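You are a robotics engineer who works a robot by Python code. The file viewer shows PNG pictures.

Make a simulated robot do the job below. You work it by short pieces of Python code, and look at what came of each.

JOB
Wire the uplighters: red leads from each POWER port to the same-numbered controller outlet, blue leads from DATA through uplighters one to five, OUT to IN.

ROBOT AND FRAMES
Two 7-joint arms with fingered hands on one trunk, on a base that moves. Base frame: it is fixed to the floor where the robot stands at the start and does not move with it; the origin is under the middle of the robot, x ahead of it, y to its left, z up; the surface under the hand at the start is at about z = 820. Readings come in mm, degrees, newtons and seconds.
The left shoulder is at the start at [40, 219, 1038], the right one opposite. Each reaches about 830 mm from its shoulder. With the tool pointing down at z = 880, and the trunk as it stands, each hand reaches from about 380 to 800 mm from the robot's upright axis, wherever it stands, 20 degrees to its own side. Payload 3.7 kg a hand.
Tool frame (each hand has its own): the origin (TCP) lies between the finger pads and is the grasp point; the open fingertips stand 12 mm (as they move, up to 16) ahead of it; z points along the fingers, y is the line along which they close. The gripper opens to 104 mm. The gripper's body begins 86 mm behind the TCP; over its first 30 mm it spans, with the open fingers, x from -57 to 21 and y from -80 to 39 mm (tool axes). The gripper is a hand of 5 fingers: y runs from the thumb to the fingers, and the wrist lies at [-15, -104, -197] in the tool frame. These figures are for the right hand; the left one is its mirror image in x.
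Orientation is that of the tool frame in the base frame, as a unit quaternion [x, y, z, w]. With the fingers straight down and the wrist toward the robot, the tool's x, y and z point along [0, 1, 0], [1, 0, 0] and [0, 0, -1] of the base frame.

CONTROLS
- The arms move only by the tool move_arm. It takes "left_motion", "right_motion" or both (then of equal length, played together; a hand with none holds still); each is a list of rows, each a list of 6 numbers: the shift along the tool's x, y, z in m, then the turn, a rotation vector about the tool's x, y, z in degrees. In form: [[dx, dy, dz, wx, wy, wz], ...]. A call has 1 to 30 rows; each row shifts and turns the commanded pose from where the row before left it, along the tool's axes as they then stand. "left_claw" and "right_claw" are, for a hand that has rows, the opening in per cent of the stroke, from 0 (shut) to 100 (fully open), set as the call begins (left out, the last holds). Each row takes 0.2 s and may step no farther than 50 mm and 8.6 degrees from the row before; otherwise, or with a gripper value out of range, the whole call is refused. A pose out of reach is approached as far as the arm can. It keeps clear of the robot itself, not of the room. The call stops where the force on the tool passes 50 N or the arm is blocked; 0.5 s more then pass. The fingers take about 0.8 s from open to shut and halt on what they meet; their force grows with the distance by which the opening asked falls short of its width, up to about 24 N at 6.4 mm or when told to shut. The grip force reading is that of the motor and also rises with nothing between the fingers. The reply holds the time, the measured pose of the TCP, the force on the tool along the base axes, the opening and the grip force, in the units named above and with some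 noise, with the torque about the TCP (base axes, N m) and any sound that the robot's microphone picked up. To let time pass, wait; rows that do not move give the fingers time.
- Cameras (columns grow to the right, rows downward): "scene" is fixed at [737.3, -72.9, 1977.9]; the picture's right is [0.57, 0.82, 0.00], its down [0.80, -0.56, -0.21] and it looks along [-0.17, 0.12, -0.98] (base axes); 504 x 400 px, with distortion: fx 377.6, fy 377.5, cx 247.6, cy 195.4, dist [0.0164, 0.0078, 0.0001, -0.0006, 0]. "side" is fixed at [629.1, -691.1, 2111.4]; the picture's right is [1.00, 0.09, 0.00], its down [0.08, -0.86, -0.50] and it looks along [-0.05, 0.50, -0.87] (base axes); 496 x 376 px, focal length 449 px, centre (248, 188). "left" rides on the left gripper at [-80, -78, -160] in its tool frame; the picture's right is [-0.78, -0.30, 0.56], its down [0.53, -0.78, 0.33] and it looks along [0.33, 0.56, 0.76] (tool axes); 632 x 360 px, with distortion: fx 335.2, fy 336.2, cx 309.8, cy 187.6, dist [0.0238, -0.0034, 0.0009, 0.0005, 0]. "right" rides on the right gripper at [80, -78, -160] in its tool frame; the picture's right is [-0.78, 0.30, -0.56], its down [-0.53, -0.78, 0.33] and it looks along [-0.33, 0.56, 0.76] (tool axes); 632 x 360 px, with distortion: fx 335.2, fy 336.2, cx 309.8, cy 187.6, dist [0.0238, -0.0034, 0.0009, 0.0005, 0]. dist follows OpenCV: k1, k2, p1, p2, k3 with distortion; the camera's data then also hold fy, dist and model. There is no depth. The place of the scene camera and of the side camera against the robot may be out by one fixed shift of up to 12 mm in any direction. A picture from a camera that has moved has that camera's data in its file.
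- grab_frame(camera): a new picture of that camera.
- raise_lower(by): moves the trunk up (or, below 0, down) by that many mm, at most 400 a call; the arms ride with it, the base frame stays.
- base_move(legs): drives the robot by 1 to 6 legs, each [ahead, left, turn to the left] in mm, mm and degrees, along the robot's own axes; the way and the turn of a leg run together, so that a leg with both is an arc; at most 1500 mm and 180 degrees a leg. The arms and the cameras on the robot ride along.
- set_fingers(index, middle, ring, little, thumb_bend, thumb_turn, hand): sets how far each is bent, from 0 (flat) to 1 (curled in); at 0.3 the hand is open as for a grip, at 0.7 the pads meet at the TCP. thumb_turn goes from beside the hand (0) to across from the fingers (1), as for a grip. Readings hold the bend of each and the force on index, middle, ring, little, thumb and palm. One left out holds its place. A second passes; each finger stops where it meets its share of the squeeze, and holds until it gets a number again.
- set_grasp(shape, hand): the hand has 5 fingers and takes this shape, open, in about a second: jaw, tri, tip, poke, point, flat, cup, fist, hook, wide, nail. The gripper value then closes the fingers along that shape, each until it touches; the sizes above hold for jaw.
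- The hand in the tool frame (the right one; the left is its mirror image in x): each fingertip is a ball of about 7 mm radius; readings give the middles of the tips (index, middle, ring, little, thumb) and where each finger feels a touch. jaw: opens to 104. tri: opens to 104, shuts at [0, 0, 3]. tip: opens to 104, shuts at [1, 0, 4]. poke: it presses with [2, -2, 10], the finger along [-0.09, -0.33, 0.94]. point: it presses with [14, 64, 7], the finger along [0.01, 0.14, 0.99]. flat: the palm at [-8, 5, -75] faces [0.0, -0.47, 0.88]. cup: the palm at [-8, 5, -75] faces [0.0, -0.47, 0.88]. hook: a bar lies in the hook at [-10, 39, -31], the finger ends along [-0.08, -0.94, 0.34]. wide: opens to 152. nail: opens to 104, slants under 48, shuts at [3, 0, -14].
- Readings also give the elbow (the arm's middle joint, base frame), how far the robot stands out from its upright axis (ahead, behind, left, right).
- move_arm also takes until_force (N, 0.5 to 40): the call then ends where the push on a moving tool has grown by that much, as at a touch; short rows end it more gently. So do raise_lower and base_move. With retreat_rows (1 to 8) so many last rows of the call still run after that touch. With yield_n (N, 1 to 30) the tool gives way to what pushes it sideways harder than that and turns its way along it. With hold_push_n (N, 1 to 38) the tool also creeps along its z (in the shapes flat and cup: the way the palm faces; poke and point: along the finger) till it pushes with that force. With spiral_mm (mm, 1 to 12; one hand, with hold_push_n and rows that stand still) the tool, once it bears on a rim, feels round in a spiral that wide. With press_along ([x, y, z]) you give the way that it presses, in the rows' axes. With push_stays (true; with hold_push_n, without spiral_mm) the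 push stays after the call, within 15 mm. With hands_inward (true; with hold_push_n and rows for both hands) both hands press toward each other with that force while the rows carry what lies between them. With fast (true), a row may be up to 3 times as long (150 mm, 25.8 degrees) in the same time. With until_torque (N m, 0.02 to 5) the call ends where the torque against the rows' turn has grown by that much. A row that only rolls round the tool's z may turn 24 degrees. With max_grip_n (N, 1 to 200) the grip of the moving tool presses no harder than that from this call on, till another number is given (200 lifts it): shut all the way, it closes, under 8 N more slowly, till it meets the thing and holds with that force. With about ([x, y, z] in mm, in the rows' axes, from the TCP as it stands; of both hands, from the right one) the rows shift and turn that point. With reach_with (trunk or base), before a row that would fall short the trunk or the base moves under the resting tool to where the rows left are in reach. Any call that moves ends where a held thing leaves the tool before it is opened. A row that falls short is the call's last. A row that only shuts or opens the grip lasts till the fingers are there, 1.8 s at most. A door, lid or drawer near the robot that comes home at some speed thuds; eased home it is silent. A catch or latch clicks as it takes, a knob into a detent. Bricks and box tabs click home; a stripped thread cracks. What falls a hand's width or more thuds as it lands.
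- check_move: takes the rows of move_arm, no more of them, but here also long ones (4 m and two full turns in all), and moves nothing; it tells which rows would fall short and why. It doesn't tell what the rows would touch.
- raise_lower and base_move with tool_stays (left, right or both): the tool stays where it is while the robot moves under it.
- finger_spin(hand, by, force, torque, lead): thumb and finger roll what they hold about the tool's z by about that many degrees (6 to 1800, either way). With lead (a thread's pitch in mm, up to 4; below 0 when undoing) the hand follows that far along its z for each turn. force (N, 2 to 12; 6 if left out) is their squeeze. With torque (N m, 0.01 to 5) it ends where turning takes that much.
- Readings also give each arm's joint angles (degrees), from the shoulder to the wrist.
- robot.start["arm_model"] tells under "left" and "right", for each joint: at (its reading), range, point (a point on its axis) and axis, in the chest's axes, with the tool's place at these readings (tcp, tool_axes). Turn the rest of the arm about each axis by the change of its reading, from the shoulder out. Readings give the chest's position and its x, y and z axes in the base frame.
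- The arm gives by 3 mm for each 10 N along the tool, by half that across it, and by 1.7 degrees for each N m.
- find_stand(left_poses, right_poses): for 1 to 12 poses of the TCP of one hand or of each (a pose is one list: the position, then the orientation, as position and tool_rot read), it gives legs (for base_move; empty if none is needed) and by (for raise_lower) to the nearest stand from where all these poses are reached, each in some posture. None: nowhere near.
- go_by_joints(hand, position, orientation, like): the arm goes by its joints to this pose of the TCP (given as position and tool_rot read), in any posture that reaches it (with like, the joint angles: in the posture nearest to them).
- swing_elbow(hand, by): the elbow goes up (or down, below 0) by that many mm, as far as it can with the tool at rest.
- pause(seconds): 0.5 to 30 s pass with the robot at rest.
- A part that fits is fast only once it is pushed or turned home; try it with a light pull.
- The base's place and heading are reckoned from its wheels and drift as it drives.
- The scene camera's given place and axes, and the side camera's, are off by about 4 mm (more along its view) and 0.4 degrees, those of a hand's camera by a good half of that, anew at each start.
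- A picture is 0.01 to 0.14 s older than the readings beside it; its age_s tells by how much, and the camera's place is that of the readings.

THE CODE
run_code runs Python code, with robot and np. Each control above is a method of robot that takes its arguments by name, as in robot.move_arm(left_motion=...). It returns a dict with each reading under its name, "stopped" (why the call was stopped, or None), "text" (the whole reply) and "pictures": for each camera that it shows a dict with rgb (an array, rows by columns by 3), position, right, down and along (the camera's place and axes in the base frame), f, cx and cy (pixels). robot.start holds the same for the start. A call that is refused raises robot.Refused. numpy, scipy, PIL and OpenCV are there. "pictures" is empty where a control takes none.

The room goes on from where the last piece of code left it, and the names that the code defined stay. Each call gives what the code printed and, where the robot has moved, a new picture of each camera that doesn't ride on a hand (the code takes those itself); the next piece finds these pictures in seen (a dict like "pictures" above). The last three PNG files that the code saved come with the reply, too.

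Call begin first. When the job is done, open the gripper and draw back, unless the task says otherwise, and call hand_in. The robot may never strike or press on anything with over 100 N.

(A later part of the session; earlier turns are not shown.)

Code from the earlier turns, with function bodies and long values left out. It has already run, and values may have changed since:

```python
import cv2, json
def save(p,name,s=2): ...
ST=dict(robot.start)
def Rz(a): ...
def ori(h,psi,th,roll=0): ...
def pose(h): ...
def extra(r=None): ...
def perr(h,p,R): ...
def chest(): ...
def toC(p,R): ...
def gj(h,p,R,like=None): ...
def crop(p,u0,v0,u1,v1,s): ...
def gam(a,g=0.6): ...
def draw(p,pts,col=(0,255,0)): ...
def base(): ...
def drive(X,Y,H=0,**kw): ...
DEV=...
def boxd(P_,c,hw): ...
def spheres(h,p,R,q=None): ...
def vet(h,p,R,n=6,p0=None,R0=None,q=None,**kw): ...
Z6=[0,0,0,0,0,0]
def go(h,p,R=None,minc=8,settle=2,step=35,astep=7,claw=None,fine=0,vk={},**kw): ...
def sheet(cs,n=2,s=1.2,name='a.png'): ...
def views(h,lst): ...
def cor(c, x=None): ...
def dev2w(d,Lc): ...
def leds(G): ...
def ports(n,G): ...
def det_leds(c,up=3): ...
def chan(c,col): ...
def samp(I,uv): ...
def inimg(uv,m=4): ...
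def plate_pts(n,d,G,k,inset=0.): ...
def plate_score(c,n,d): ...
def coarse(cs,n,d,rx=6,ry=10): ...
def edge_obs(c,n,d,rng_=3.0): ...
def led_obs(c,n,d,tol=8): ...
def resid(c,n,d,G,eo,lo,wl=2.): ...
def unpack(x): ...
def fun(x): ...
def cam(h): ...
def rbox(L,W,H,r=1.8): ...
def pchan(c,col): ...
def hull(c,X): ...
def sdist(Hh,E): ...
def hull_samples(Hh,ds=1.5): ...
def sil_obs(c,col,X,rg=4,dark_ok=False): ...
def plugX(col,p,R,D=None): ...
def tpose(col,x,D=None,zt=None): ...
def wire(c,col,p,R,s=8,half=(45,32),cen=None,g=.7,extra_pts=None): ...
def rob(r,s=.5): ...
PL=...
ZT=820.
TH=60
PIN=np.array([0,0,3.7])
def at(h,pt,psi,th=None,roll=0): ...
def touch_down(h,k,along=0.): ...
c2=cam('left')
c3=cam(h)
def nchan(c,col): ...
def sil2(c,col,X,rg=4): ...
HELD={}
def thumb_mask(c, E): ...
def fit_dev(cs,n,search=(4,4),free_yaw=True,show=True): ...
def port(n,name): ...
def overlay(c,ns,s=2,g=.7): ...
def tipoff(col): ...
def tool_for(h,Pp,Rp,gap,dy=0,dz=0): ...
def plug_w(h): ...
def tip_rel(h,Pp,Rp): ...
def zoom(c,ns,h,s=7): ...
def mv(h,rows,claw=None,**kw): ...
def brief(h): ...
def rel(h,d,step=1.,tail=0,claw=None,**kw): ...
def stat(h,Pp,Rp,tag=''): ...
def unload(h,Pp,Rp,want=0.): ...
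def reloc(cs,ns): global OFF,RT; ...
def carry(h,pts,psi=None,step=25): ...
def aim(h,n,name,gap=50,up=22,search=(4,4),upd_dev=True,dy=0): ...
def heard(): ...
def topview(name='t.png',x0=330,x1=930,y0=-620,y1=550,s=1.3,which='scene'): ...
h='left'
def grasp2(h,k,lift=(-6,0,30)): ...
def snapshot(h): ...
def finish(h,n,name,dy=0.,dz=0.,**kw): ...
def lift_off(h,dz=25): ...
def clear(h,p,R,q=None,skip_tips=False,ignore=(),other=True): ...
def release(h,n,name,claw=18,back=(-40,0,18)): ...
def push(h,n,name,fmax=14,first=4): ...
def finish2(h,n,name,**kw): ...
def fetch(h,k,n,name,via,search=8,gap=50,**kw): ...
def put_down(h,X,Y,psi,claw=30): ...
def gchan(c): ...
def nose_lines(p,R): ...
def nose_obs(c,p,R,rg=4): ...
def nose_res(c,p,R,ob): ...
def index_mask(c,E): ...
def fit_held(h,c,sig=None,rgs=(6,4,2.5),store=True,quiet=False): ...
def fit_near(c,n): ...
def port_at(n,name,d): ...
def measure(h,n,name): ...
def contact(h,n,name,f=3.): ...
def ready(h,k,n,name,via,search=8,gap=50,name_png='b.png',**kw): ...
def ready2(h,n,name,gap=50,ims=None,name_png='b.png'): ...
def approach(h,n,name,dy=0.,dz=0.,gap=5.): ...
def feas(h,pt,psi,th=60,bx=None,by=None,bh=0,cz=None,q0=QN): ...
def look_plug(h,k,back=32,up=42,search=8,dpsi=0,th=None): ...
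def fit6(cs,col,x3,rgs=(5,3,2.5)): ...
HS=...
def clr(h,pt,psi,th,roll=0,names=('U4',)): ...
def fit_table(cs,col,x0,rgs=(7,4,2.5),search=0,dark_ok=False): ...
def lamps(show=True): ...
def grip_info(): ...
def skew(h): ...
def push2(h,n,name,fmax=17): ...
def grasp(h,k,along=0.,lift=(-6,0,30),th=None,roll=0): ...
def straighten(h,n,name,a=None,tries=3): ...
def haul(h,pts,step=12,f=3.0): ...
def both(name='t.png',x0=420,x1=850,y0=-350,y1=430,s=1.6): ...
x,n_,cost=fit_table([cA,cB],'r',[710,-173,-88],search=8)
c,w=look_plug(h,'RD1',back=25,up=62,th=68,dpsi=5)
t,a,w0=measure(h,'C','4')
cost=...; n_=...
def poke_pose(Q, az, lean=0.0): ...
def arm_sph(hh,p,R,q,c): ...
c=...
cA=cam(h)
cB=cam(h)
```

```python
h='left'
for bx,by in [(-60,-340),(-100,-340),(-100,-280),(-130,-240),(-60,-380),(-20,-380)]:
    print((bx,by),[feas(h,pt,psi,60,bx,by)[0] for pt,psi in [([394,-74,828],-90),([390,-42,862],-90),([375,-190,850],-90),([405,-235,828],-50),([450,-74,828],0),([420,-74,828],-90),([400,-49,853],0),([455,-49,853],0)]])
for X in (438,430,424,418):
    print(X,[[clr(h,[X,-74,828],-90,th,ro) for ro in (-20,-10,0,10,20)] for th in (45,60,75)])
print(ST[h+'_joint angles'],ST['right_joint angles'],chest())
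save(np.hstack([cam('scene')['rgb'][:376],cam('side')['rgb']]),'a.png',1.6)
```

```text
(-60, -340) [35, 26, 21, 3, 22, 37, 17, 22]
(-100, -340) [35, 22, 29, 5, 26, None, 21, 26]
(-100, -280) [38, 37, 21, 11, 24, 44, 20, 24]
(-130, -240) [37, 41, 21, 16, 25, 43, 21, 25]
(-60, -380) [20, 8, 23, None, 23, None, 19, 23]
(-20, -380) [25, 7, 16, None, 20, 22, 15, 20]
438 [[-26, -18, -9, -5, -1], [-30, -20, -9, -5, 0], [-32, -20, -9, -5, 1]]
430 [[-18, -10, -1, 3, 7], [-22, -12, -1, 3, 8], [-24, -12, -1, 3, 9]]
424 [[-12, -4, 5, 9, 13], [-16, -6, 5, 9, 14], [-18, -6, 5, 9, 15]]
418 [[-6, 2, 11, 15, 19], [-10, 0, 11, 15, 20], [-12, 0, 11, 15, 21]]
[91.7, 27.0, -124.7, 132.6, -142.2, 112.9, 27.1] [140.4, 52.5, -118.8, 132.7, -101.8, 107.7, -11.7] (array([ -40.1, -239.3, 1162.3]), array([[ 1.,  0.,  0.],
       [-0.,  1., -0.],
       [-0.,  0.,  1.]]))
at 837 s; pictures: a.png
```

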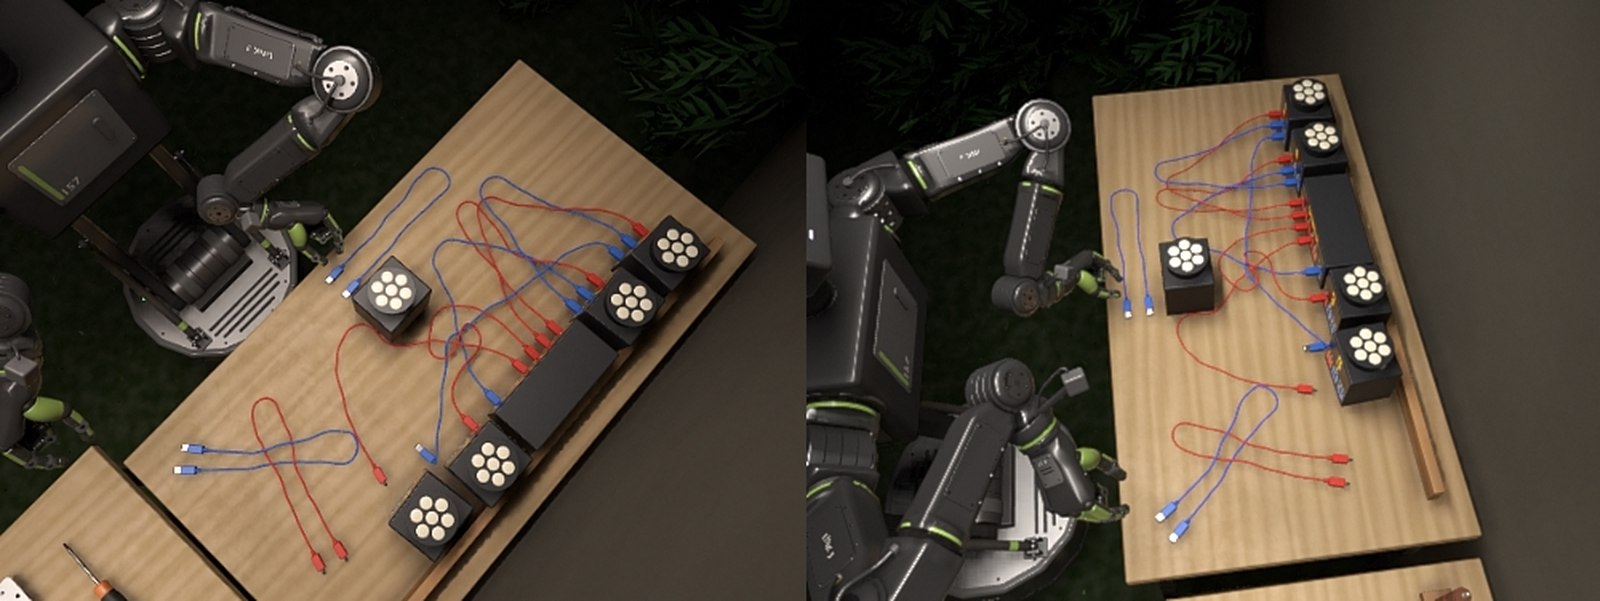

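```python
drive(-125,-245)
go(h,[383,-62,900],ori(h,-10,45),settle=3); c0=cam(h); reloc([c0],['U4'])
print(lamps())
go(h,[385,-50,915],ori(h,-60,55),settle=0)
c,w=look_plug(h,'BC2'); brief(h)
save(np.vstack([overlay(c0,['U4']) if overlay(c0,['U4']).shape==c['rgb'].shape else c0['rgb'],c['rgb']]),'a.png',1.6); save(w,'b.png',1)
```

```text
drive [-123.1 -253.2   -0. ] None []
reloc [-1.1 -0.5 -0.1] [('U4', 60, 7)] 0.03
{('scene', 'U3'): array([ 794.8, -154.2,   -0. ]), ('scene', 'U5'): array([ 776.9, -288. ,    4.1]), ('scene', 'U4'): array([473.1, -49.9,   0.1]), ('side', 'U1'): array([795.2, 215.1,   2. ]), ('side', 'U3'): array([ 795. , -154.3,   -0.2]), ('side', 'U5'): array([ 776.7, -289.6,    4.6]), ('side', 'U4'): array([471.7, -49.2,   0. ])}
{('scene', 'U3'): array([ 794.8, -154.2,   -0. ]), ('scene', 'U5'): array([ 776.9, -288. ,    4.1]), ('scene', 'U4'): array([473.1, -49.9,   0.1]), ('side', 'U1'): array([795.2, 215.1,   2. ]), ('side', 'U3'): array([ 795. , -154.3,   -0.2]), ('side', 'U5'): array([ 776.7, -289.6,    4.6]), ('side', 'U4'): array([471.7, -49.2,   0. ])}
BC2 fit [395.5 -83.6 -97. ] n 35 cost 0.31 shift [ 1.5 -9.6 -7. ]
l t 844.6 p [384.1 -42.  867.4] F [-0.1 -0.5 -0.7] w 26.1 ff [0.1, 0.0, 0.0, 0.1, 0.1, 0.1] q [ 101   60 -129  106 -124   16  -98]
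at 845 s; pictures: scene, side, a.png, b.png
```

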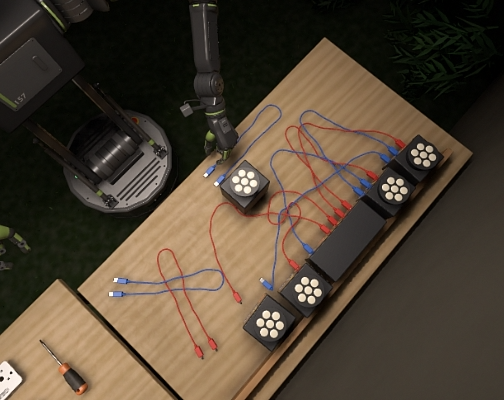

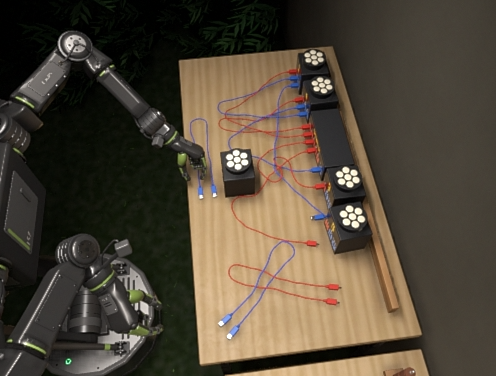

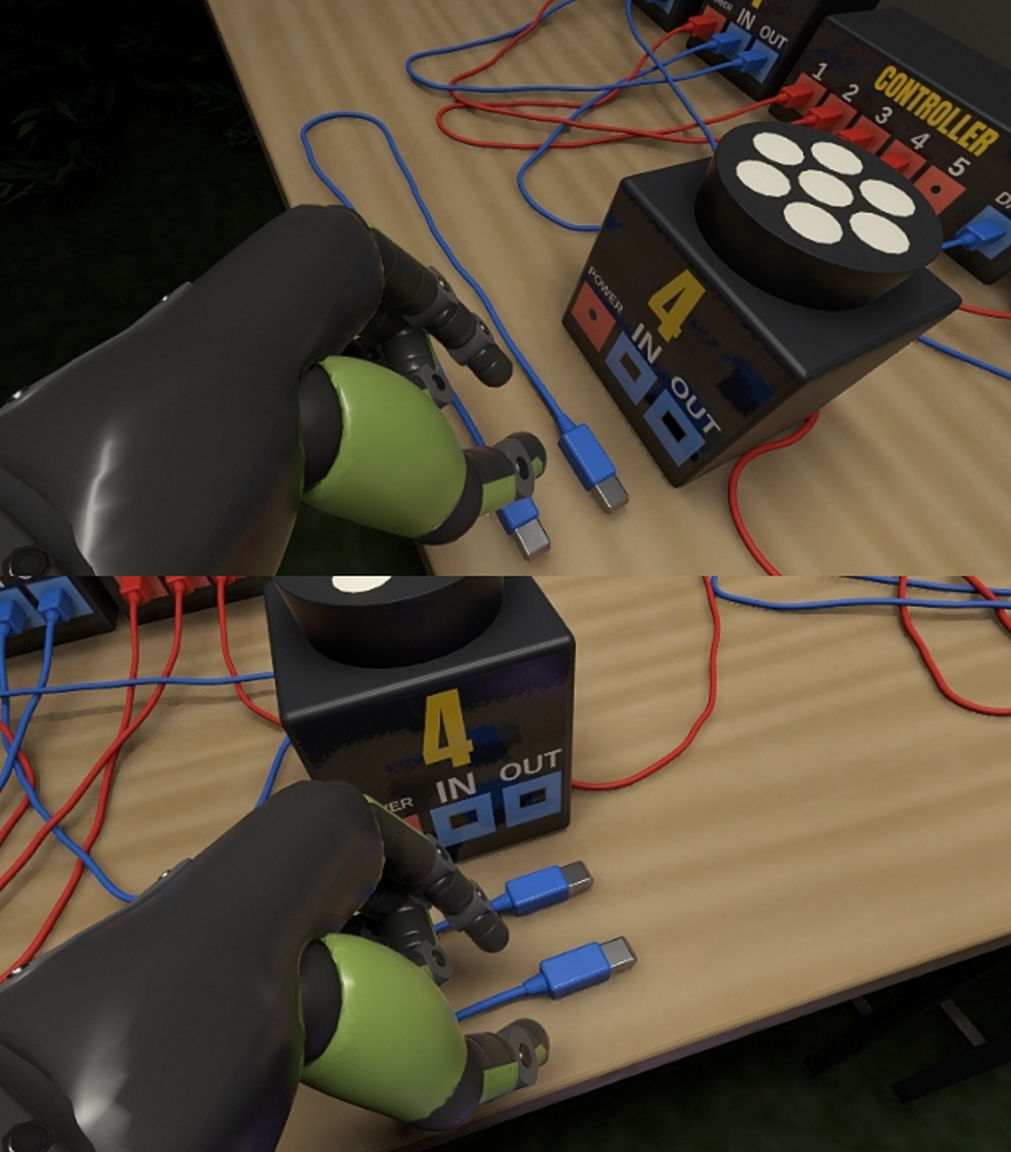

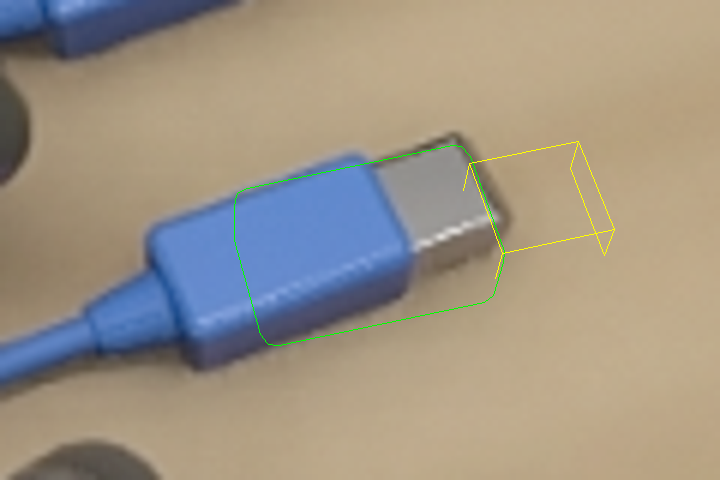

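```python
x,n,cost=fit_table([c],'b',[396,-70,-90],search=0); print(x,n,cost)
x1,n,cost=fit_table([c],'b',[439,-70,-90],search=0); print(x1,n,cost)
sheet([wire(c,'b',*tpose('b',x),6,(60,40)),wire(c,'b',*tpose('b',x1),6,(60,40))],2,.8,'b.png')
```

```text
[396.4 -73.7 -88.2] 38 0.24
[441.5 -72.5 -88. ] 61 0.39
at 845 s; pictures: b.png
```

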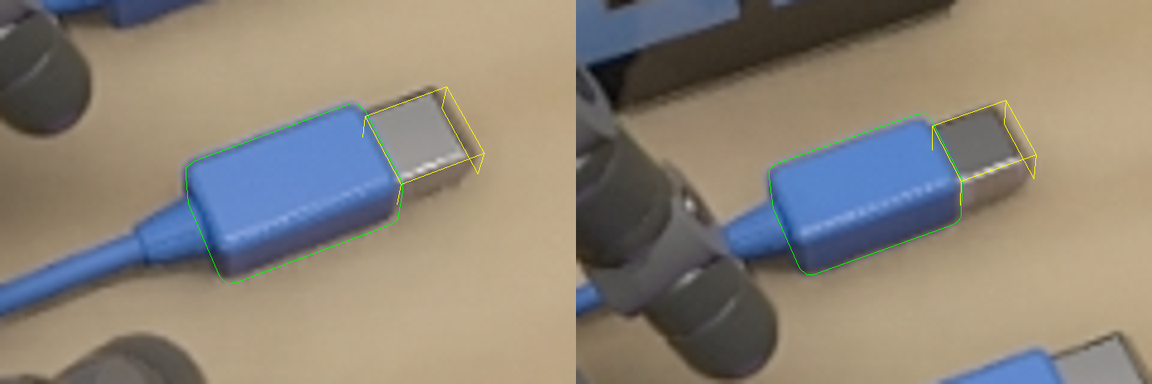

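```python
BCO=0.62
def pchan(c,col):
    key='pc'+col+str(BCO)
    if key not in c:
        a=c['rgb'].astype(float); c[key]=a[...,0]-1.25*a[...,1] if col=='r' else a[...,2]-BCO*a[...,0]
    return c[key]
BCO=0.9
x,n,cost=fit_table([c],'b',[396,-70,-90],search=8); print(x,n,cost)
x1,n,cost=fit_table([c],'b',[439,-70,-90],search=8); print(x1,n,cost)
PL['BC2'][1:]=list(x); PL['BC1'][1:]=list(x1)
c,w=grasp(h,'BC2',lift=(0,0,16))
save(w,'b.png',1); print(HELD[h])
```

```text
[396.8 -73.5 -87.5] 64 0.21
[441.2 -72.2 -87.8] 62 0.19
  >> stopped in row 9 (force) 
touch: pinch [ 2.1 -0.7  9.4] [None, None, None, None, [6.1, -23.0, 11.4]]
closed F [-0.2  1.2  0.6]
l t 852.1 p [398.  -71.3 847.9] F [-1.1  0.3 -0.2] w 10.5 ff [9.6, 0.1, 0.0, 0.0, 9.8, 0.0] q [  90   56 -118  105 -135   23  -87]
[[-1.1, 6.5, 3.9], None, None, None, [-0.3, -9.7, 2.7]]
held fit [-0.1 -0.2  0.   0.1  0.  -2.9] n 67 16 cost 0.019
{'col': 'b', 'p0': array([ 1.7, -0.5,  5.7]), 'R0': array([[-0.9,  0. , -0.5],
       [ 0. ,  1. , -0. ],
       [ 0.5, -0. , -0.9]]), 'k': 'BC2', 'x': array([-0.1, -0.2,  0. ,  0.1,  0. , -2.9]), 'p': array([ 1.8, -0.8,  5.6]), 'R': array([[-0.9, -0. , -0.5],
       [-0. ,  1. , -0. ],
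       [ 0.5,  0. , -0.9]])}
at 852 s; pictures: scene, side, b.png
```

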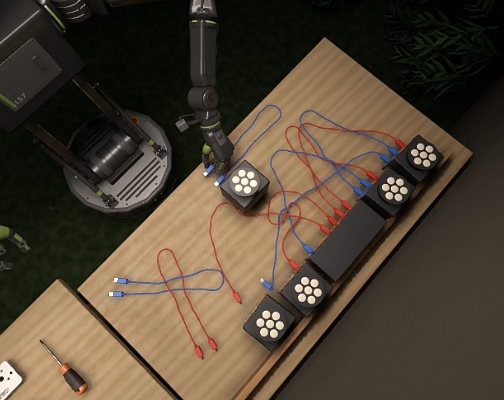

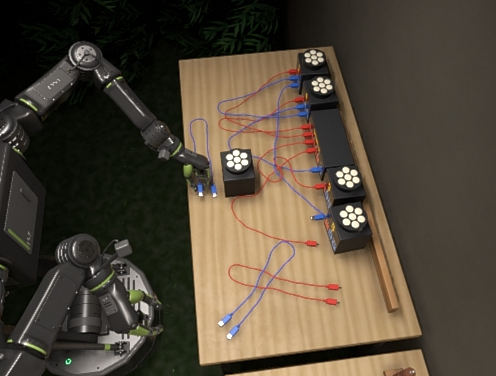

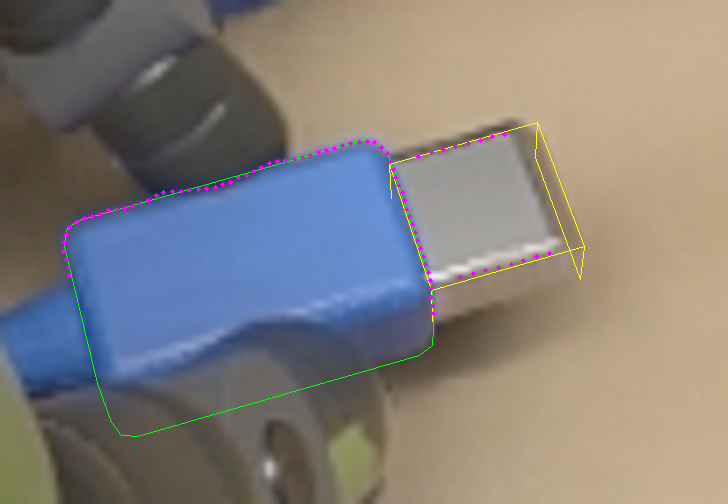

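```python
carry(h,[(378,-100,843,-95),(370,-150,843,-90),(374,-195,845,-75),(398,-228,848,-58)],step=14)
brief(h)
put_down(h,400,-230,-58)
brief(h)
both('t.png',330,650,-400,330,1.8)
```

```text
l t 857.5 p [ 396.7 -228.3  852.2] F [-0.4 -0.  -0.5] w 12.8 ff [9.8, 0.1, 0.0, 0.0, 9.9, 0.0] q [  74   26  -98  107 -155   80  -42]
  >> stopped in row 11 (force) 
l t 862.4 p [ 400.  -228.1  831.9] F [-0.  -0.2  1.3] w 11.0 ff [11.7, 0.1, 0.0, 0.0, 11.7, 0.1] q [  72   25 -100  104 -158   77  -42]
l t 865.7 p [ 398.9 -227.1  859.5] F [-0.2 -1.1  0.4] w 30.6 ff [0.1, 0.1, 0.0, 0.1, 0.0, 0.0] q [  75   26  -98  107 -154   79  -43]
at 866 s; pictures: scene, side, t.png
```

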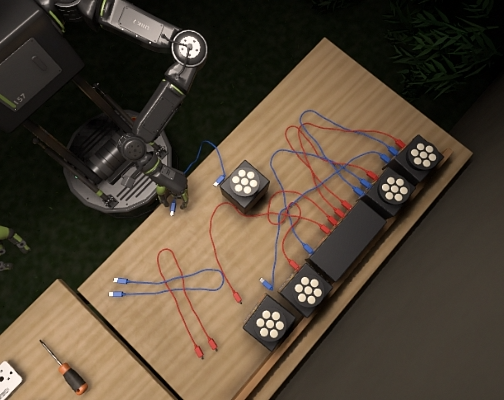

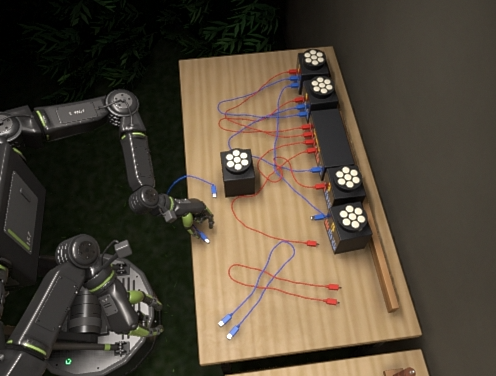

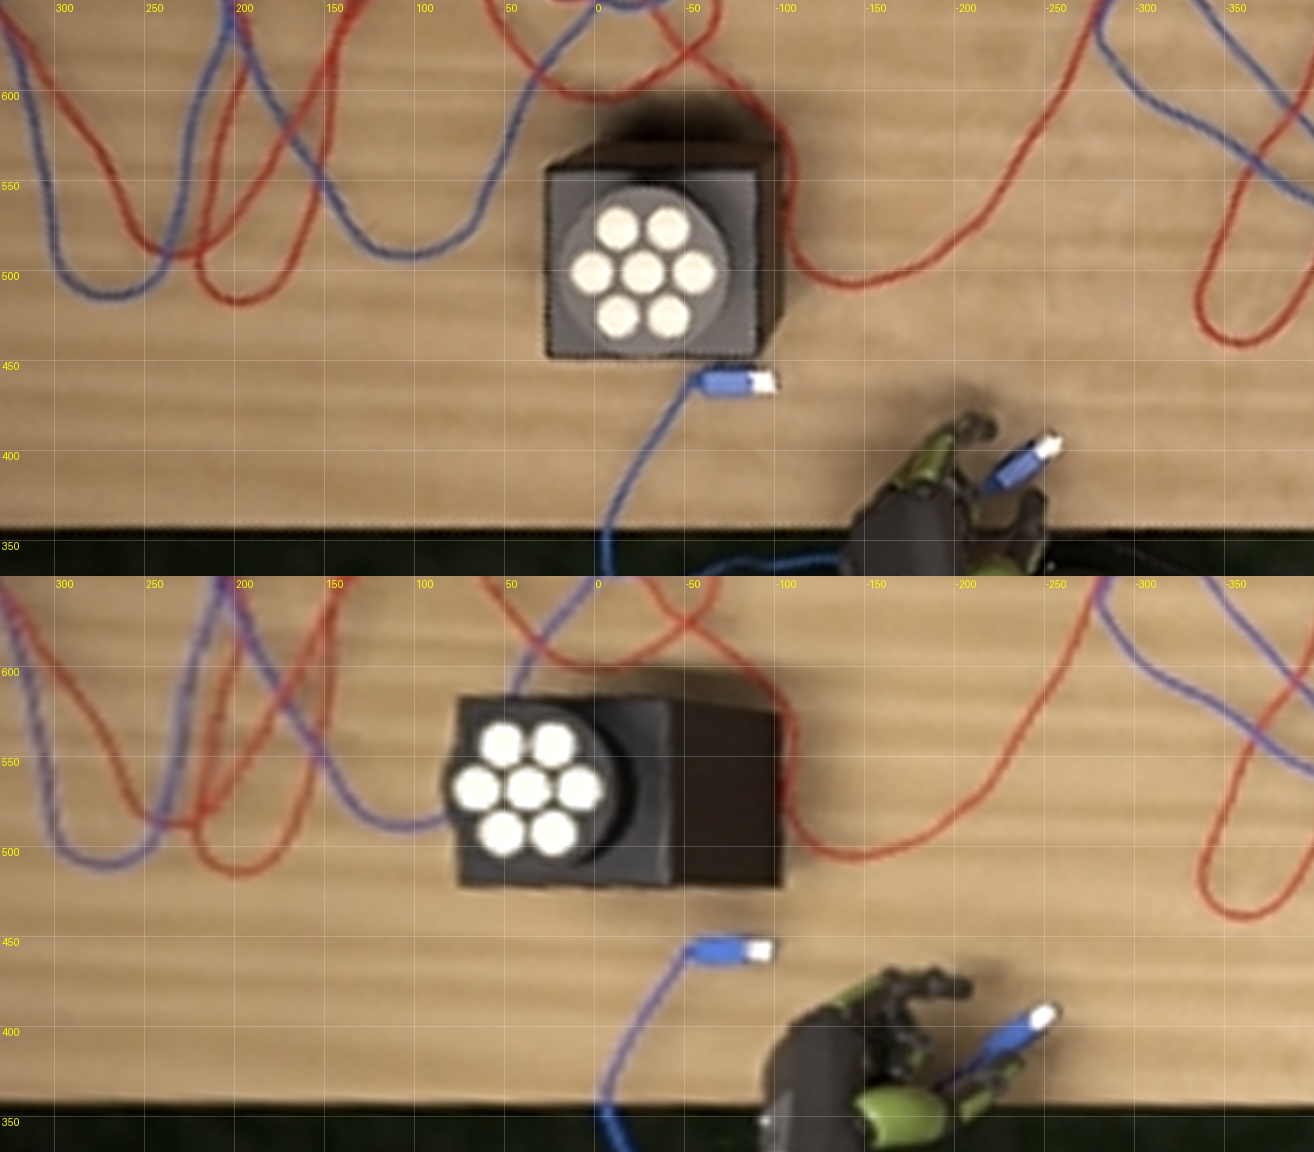

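```python
c=cam(h); x,n,cost=fit_table([c],'b',[392,-236,-55],search=10); print(x,n,cost)
save(c,'a.png',2); save(wire(c,'b',*tpose('b',x),6,(60,40)),'b.png',1)
print(ST['time'])
save(np.hstack([crop(cam('scene'),130,110,260,240,5),crop(cam('side'),130,130,260,260,5)]),'t.png',1)
```

```text
[ 390.5 -235.   -54.9] 42 0.09
865.7
at 866 s; pictures: a.png, b.png, t.png
```

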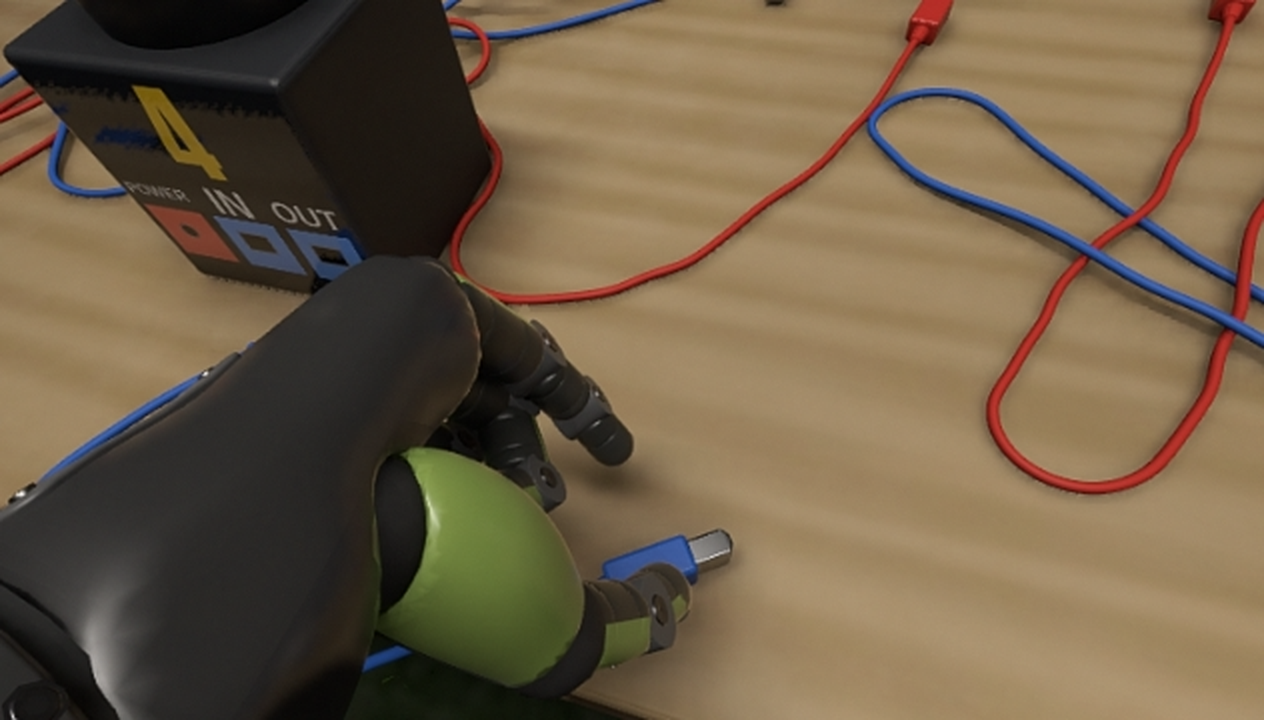

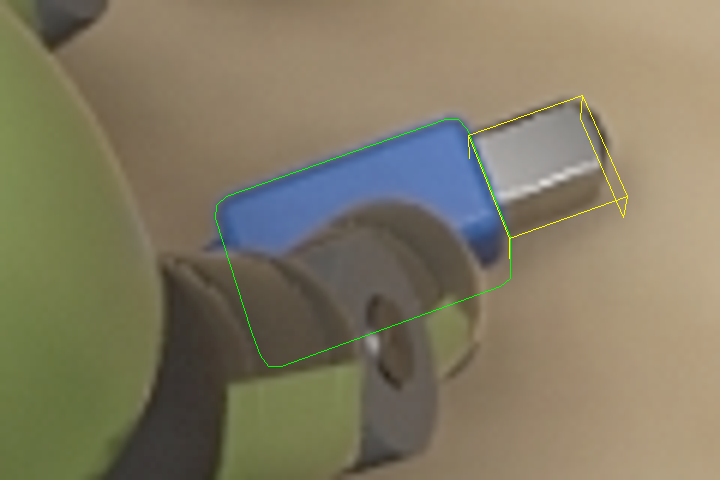

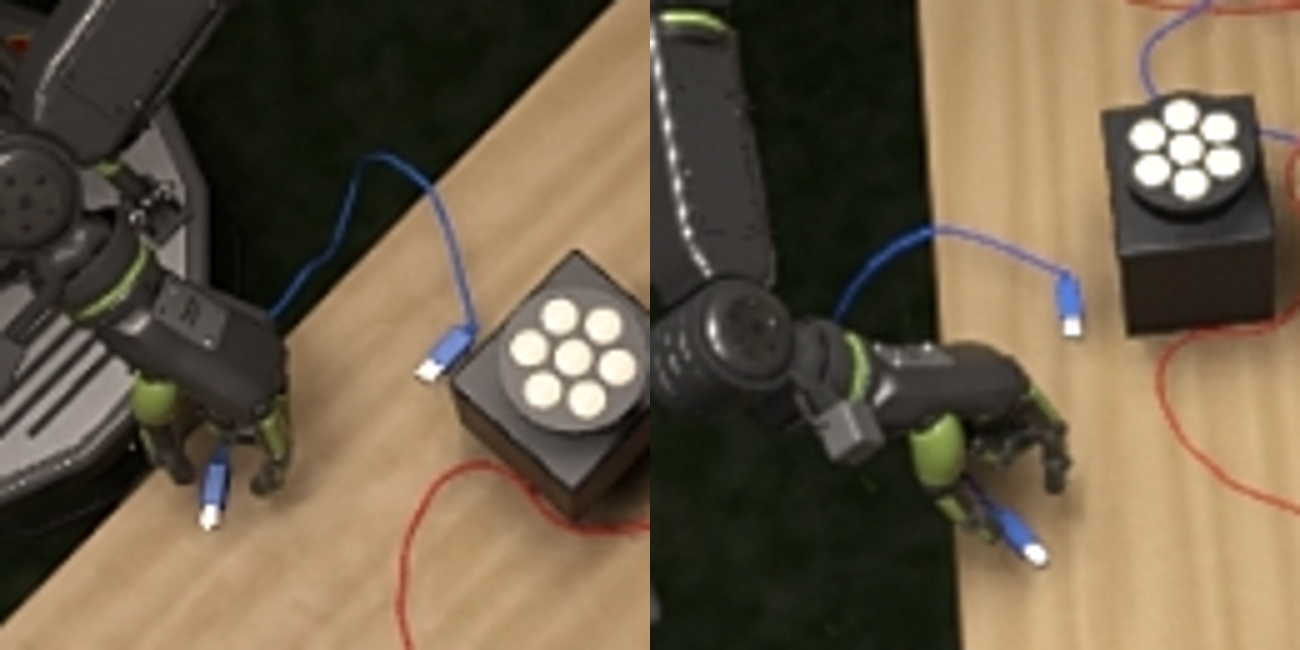

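```python
a=-55; P0=np.array([389.3,-234.6,ZT]); P1=P0+1.0*ori(h,a,TH)[:,1]
go(h,*at(h,P1+[0,0,32],a),settle=0,minc=2,claw=27)
go(h,*at(h,P1+[0,0,15],a),minc=0,step=9,fine=1)
r=rel(h,[0,0,-10],until_force=2.5); p,R=pose(h); d=p+R@PIN-P0; print('touch',d,ST.get(h+'_touch'))
if r['stopped'] and 6<d[2]<12:
    rel(h,[0,0,-.6]); r=mv(h,[Z6]*4,0); brief(h); print(ST[h+'_fingertips'],ST.get(h+'_touch'))
    rel(h,[4,0,14],step=7,tail=2); brief(h)
c=cam(h); save(c,'a.png',2)
```

```text
>> stopped in row 7 (force) 
touch [ 1.2 -0.6  8.9] [None, None, None, None, [5.9, -24.4, 11.5]]
l t 872.4 p [ 389.7 -232.6  833.6] F [-0.1  0.3  0.8] w 6.4 ff [11.1, 0.0, 0.0, 0.0, 11.9, 0.0] q [  72   24 -100  106 -159   79  -40]
[[-0.4, 10.0, 4.6], [7.9, -3.9, -56.8], [24.9, -6.3, -64.0], [36.1, -6.6, -69.3], [-0.8, -11.9, 3.2]] [[-1.2, 4.9, 3.6], None, None, None, [-1.2, -8.8, 4.2]]
l t 873.6 p [ 394.4 -233.3  847.4] F [-0.2 -1.   0.8] w 6.4 ff [10.8, 0.0, 0.1, 0.0, 10.8, 0.0] q [  73   25  -99  107 -157   80  -41]
at 874 s; pictures: scene, side, a.png
```

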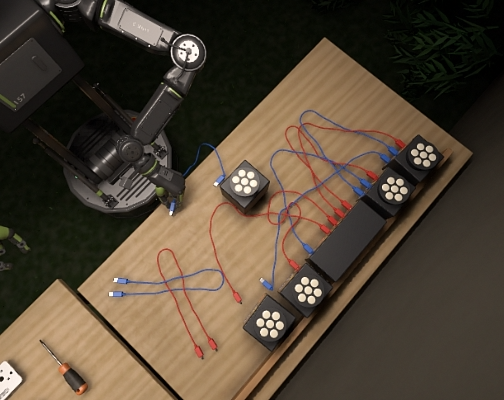

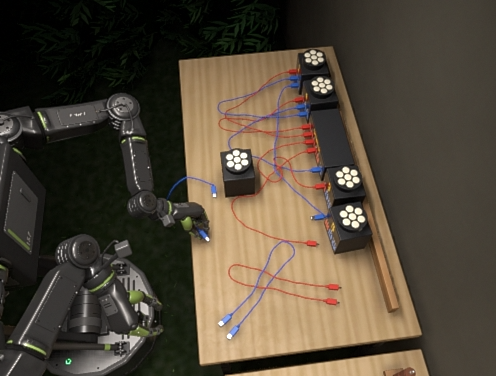

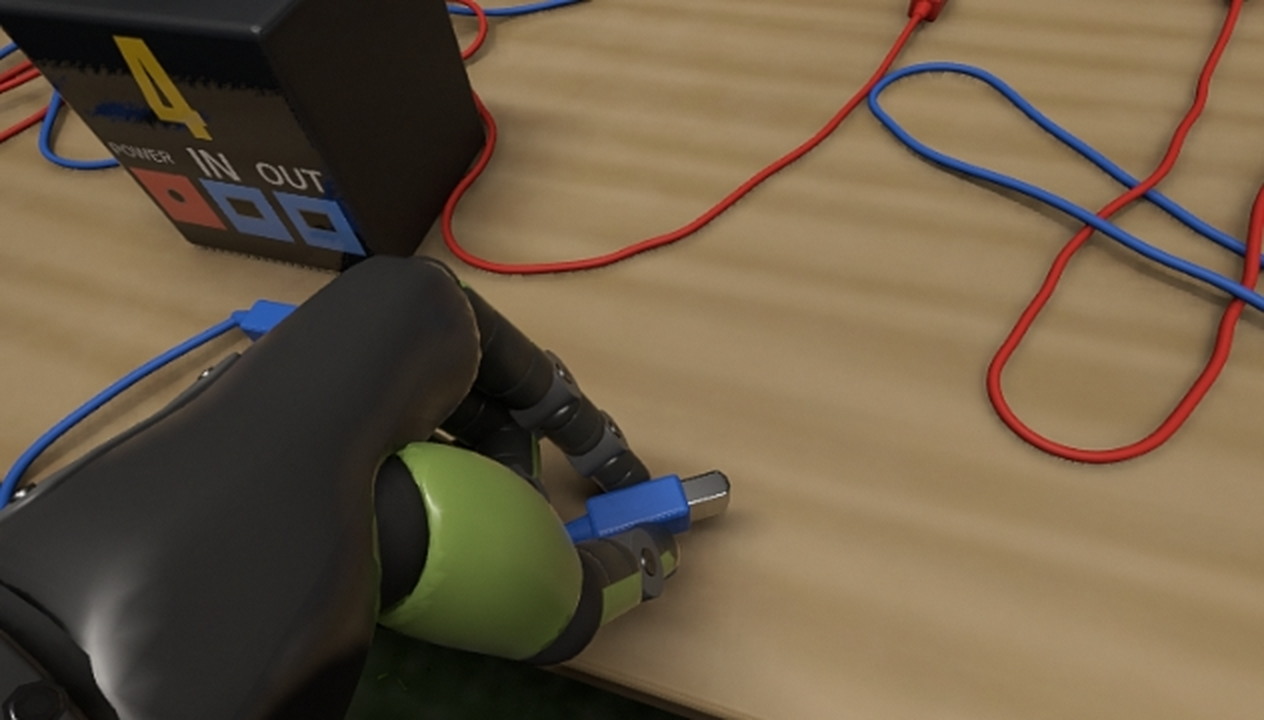

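```python
go(h,*at(h,[430,-250,850],-35),step=12,settle=0)
go(h,*at(h,[475,-262,850],-8),step=12,settle=2); brief(h)
for ro in (-20,-30,-40,-50,-60):
    p,R=at(h,[475,-262,850],-8,60,ro); print(ro,vet(h,p,R),[clear(h,*at(h,[475,-262,z],-8,th,ro))[:3] for z,th in ((836,60),(836,75),(836,90))])
c=cam(h); save(c,'a.png',2)
```

```text
l t 876.9 p [ 472.5 -259.6  854.2] F [ 0.1 -0.2 -0.5] w 6.2 ff [10.8, 0.0, 0.0, 0.1, 10.7, 0.0] q [  76   -7  -97   58 -140  100  -20]
-20 ((14.6, 'table', 0), np.float64(0.0), 16, array([  87.2,    2.7, -108.7,   70.5, -117.6,   78.6,   -7.2])) [(0.6, 'table', 0), (0.6, 'table', 0), (0.6, 'table', 0)]
-30 ((11.8, 'table', 0), np.float64(0.0), 17, array([  85.7,    8.9, -104.9,   74.8, -117.1,   72. ,   -6.6])) [(-2.2, 'table', 0), (-2.3, 'table', 0), (-2.3, 'table', 0)]
-40 ((9.2, 'table', 0), np.float64(0.0), 18, array([  82.9,   14.7, -100.7,   77.8, -116.2,   65.2,   -7.4])) [(-4.8, 'table', 0), (-4.8, 'table', 0), (-4.8, 'table', 0)]
-50 ((7.0, 'table', 0), np.float64(0.0), 19, array([  79.2,   19.7,  -96.1,   79.5, -114.3,   58.2,   -9.8])) [(-7.0, 'table', 0), (-7.0, 'table', 0), (-7.0, 'table', 0)]
-60 ((2.4, 'table', 2), np.float64(0.0), 19, array([  74.6,   23.8,  -91.2,   79.8, -110.6,   51.1,  -14.2])) [(-11.6, 'table', 2), (-10.7, 'table', 2), (-10.7, 'table', 2)]
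at 877 s; pictures: scene, side, a.png
```

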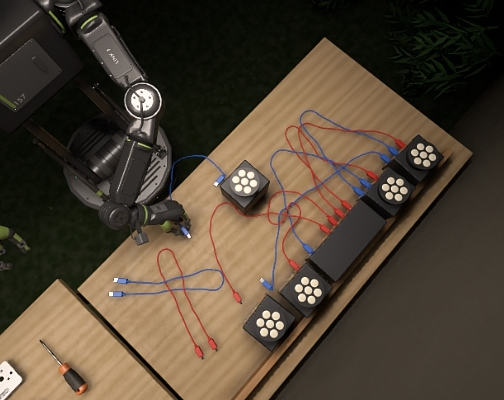

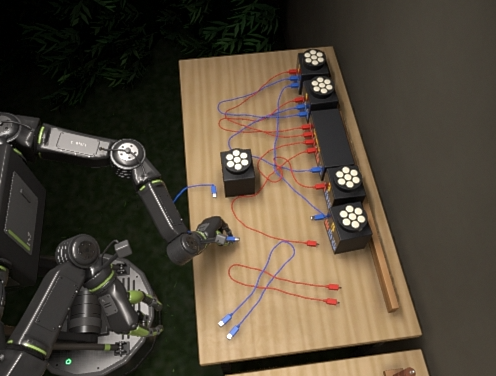

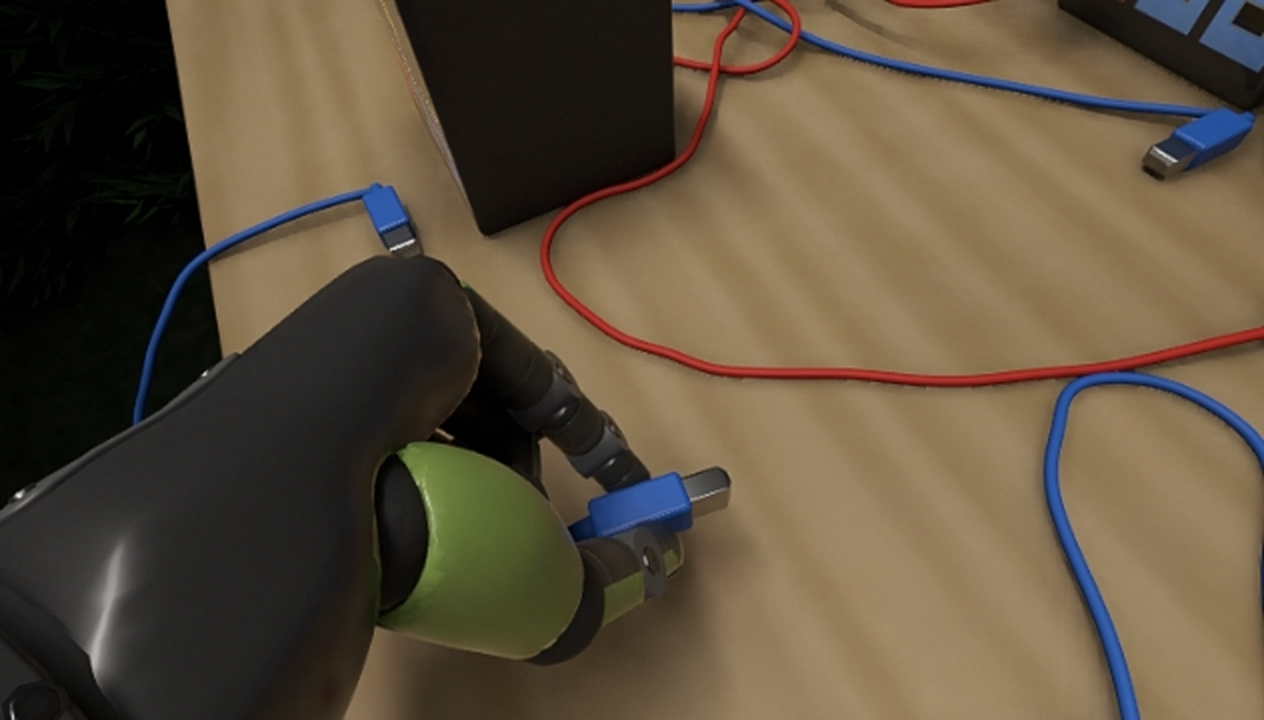

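```python
go(h,*at(h,[478,-262,850],-8,60,-48),step=12,settle=1)
r=rel(h,[0,0,-18],until_force=1.5); brief(h); print(ST.get(h+'_touch'))
rel(h,[0,0,3.0],tail=1)
mv(h,[Z6]*4,13); brief(h); c1=cam(h)
rel(h,Rz(-8)@[0,9,1],step=3,tail=1); c2=cam(h)
rel(h,[0,0,25],step=8,tail=0,claw=20)
go(h,*at(h,[446,-266,865],-8,60,0),settle=3,claw=27); c3=cam(h)
sheet([crop(c,250,180,430,330,4) for c in(c1,c2,c3)],3,.7,'a.png')
x,n,cost=fit_table([c3],'b',[478,-262,-8],search=12); print(x,n,cost); save(wire(c3,'b',*tpose('b',x),6,(60,40)),'b.png',1)
```

```text
Traceback (most recent call last):
  File "code116", line 1, in <module>
    go(h,*at(h,[478,-262,850],-8,60,-48),step=12,settle=1)
    ~~^^^^^^^^^^^^^^^^^^^^^^^^^^^^^^^^^^^^^^^^^^^^^^^^^^^^
  File "code11", line 50, in go
    if w[0]<minc or E>3: raise RuntimeError(f'vet failed {w} ikerr {E} margin {MG} q {q}')
                         ^^^^^^^^^^^^^^^^^^^^^^^^^^^^^^^^^^^^^^^^^^^^^^^^^^^^^^^^^^^^^^^^^
RuntimeError: vet failed (7.4, 'table', 0) ikerr 0.0 margin 19 q [  80.    18.5  -96.9   78.4 -114.5   59.4   -9.9]
at 877 s; pictures: none, as the robot has not moved
```

```python
go(h,*at(h,[478,-262,850],-8,60,-48),step=12,settle=1,minc=4)
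r=rel(h,[0,0,-18],until_force=1.5); brief(h); print(ST.get(h+'_touch'))
rel(h,[0,0,3.0],tail=1)
mv(h,[Z6]*4,13); brief(h); c1=cam(h)
rel(h,Rz(-8)@[0,9,1],step=3,tail=1); c2=cam(h)
rel(h,[0,0,25],step=8,tail=0,claw=20)
go(h,*at(h,[446,-266,865],-8,60,0),settle=3,claw=27); c3=cam(h)
sheet([crop(c,250,180,430,330,4) for c in(c1,c2,c3)],3,.7,'a.png')
x,n,cost=fit_table([c3],'b',[478,-262,-8],search=12); print(x,n,cost); save(wire(c3,'b',*tpose('b',x),6,(60,40)),'b.png',1)
```

```text
>> stopped in row 17 (force) 
l t 882.6 p [ 476.4 -261.2  835.3] F [-0.1  0.6  2.4] w 8.0 ff [12.1, 0.1, 0.0, 0.0, 11.3, 0.0] q [  66   17  -78   76 -128   70  -17]
[[-1.4, 5.2, 3.8], None, None, None, [-1.2, -8.4, 3.0]]
l t 885.3 p [ 476.1 -260.8  838.1] F [-0.1  0.   1.1] w 13.9 ff [1.2, 0.0, 0.0, 0.1, 0.1, 0.1] q [  66   17  -78   77 -128   70  -17]
[ 472.5 -273.5  -21.9] 65 0.69
at 890 s; pictures: scene, side, a.png, b.png
```

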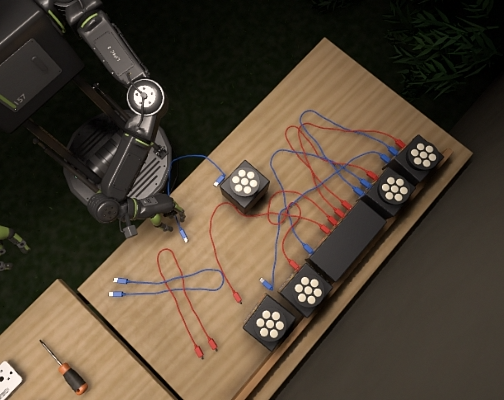

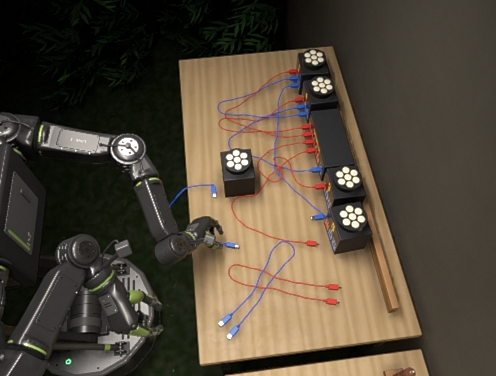

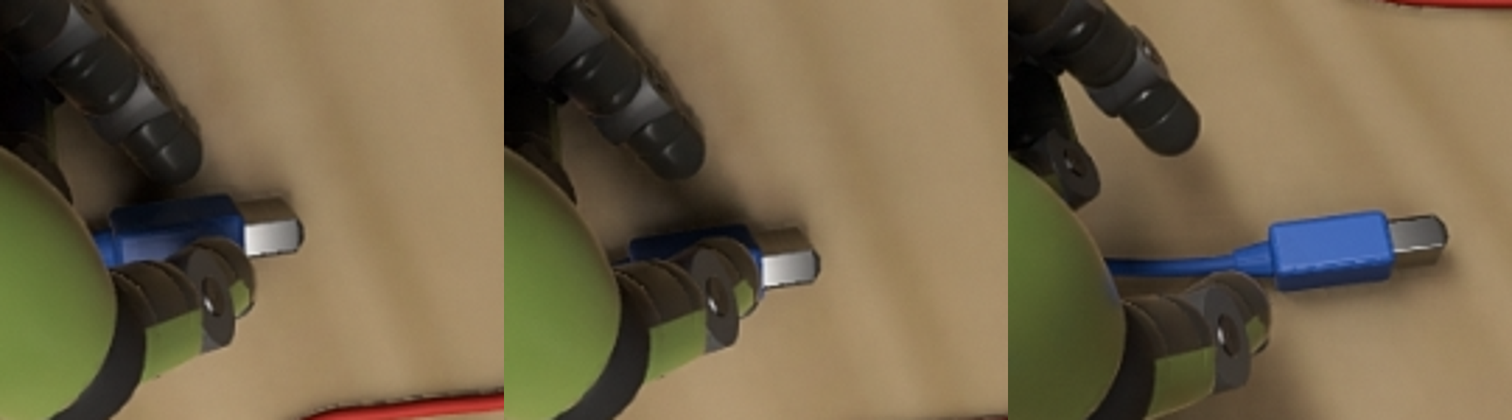

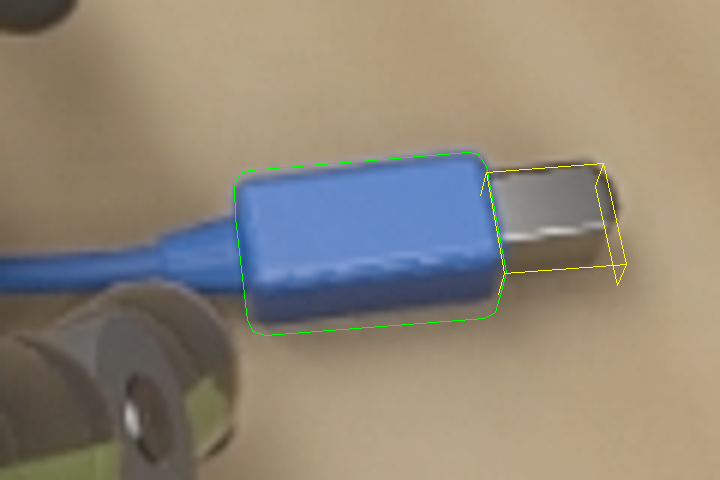

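```python
PL['BC2'][1:]=[472,-274,-21]
print(HS[:12])
for th in (55,60,65,70,75): print(th,[clr(h,[X,-66,829],0,th) for X in (458,460,462)],feas(h,[460,-66,829],0,th))
go(h,*at(h,[420,-200,890],-8,60),settle=0,claw=27)
go(h,*at(h,[395,-80,885],-10,55),settle=3)
c=cam(h); reloc([c],['U4']); c=cam(h)
x,n,cost=fit_table([c],'b',PL['BC1'][1:],search=6); print(x,n,cost); PL['BC1'][1:]=list(x)
save(c,'a.png',2); save(wire(c,'b',*tpose('b',x),6,(60,40)),'b.png',1)
```

```text
[[  0.  18.   4.   9.]
 [  0. -18.   4.   9.]
 [  3.  33. -20.  10.]
 [  6.  32. -42.  11.]
 [  0. -33. -25.  11.]
 [  0. -45. -65.  22.]
 [  0. -35. -95.  22.]
 [-10.  10. -22.   9.]
 [-27.  10. -25.   9.]
 [-44.   8. -38.   9.]
 [-41.  25. -70.  17.]
 [-41.   5. -86.  17.]]
55 [5, 3, 1] (26, array([  88,   19, -121,   87, -130,   89,    3]))
60 [5, 3, 1] (26, array([  89,   19, -119,   84, -126,   89,   -4]))
65 [5, 3, 1] (26, array([  89,   18, -118,   81, -122,   89,  -10]))
70 [5, 3, 1] (25, array([  89,   17, -116,   77, -118,   90,  -16]))
75 [5, 3, 1] (24, array([  89,   16, -115,   73, -114,   91,  -23]))
reloc [ 0.3 -0.7  0. ] [('U4', 55, 7)] 0.04
[438.5 -72.6 -86.9] 49 0.32
at 893 s; pictures: scene, side, a.png, b.png
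```

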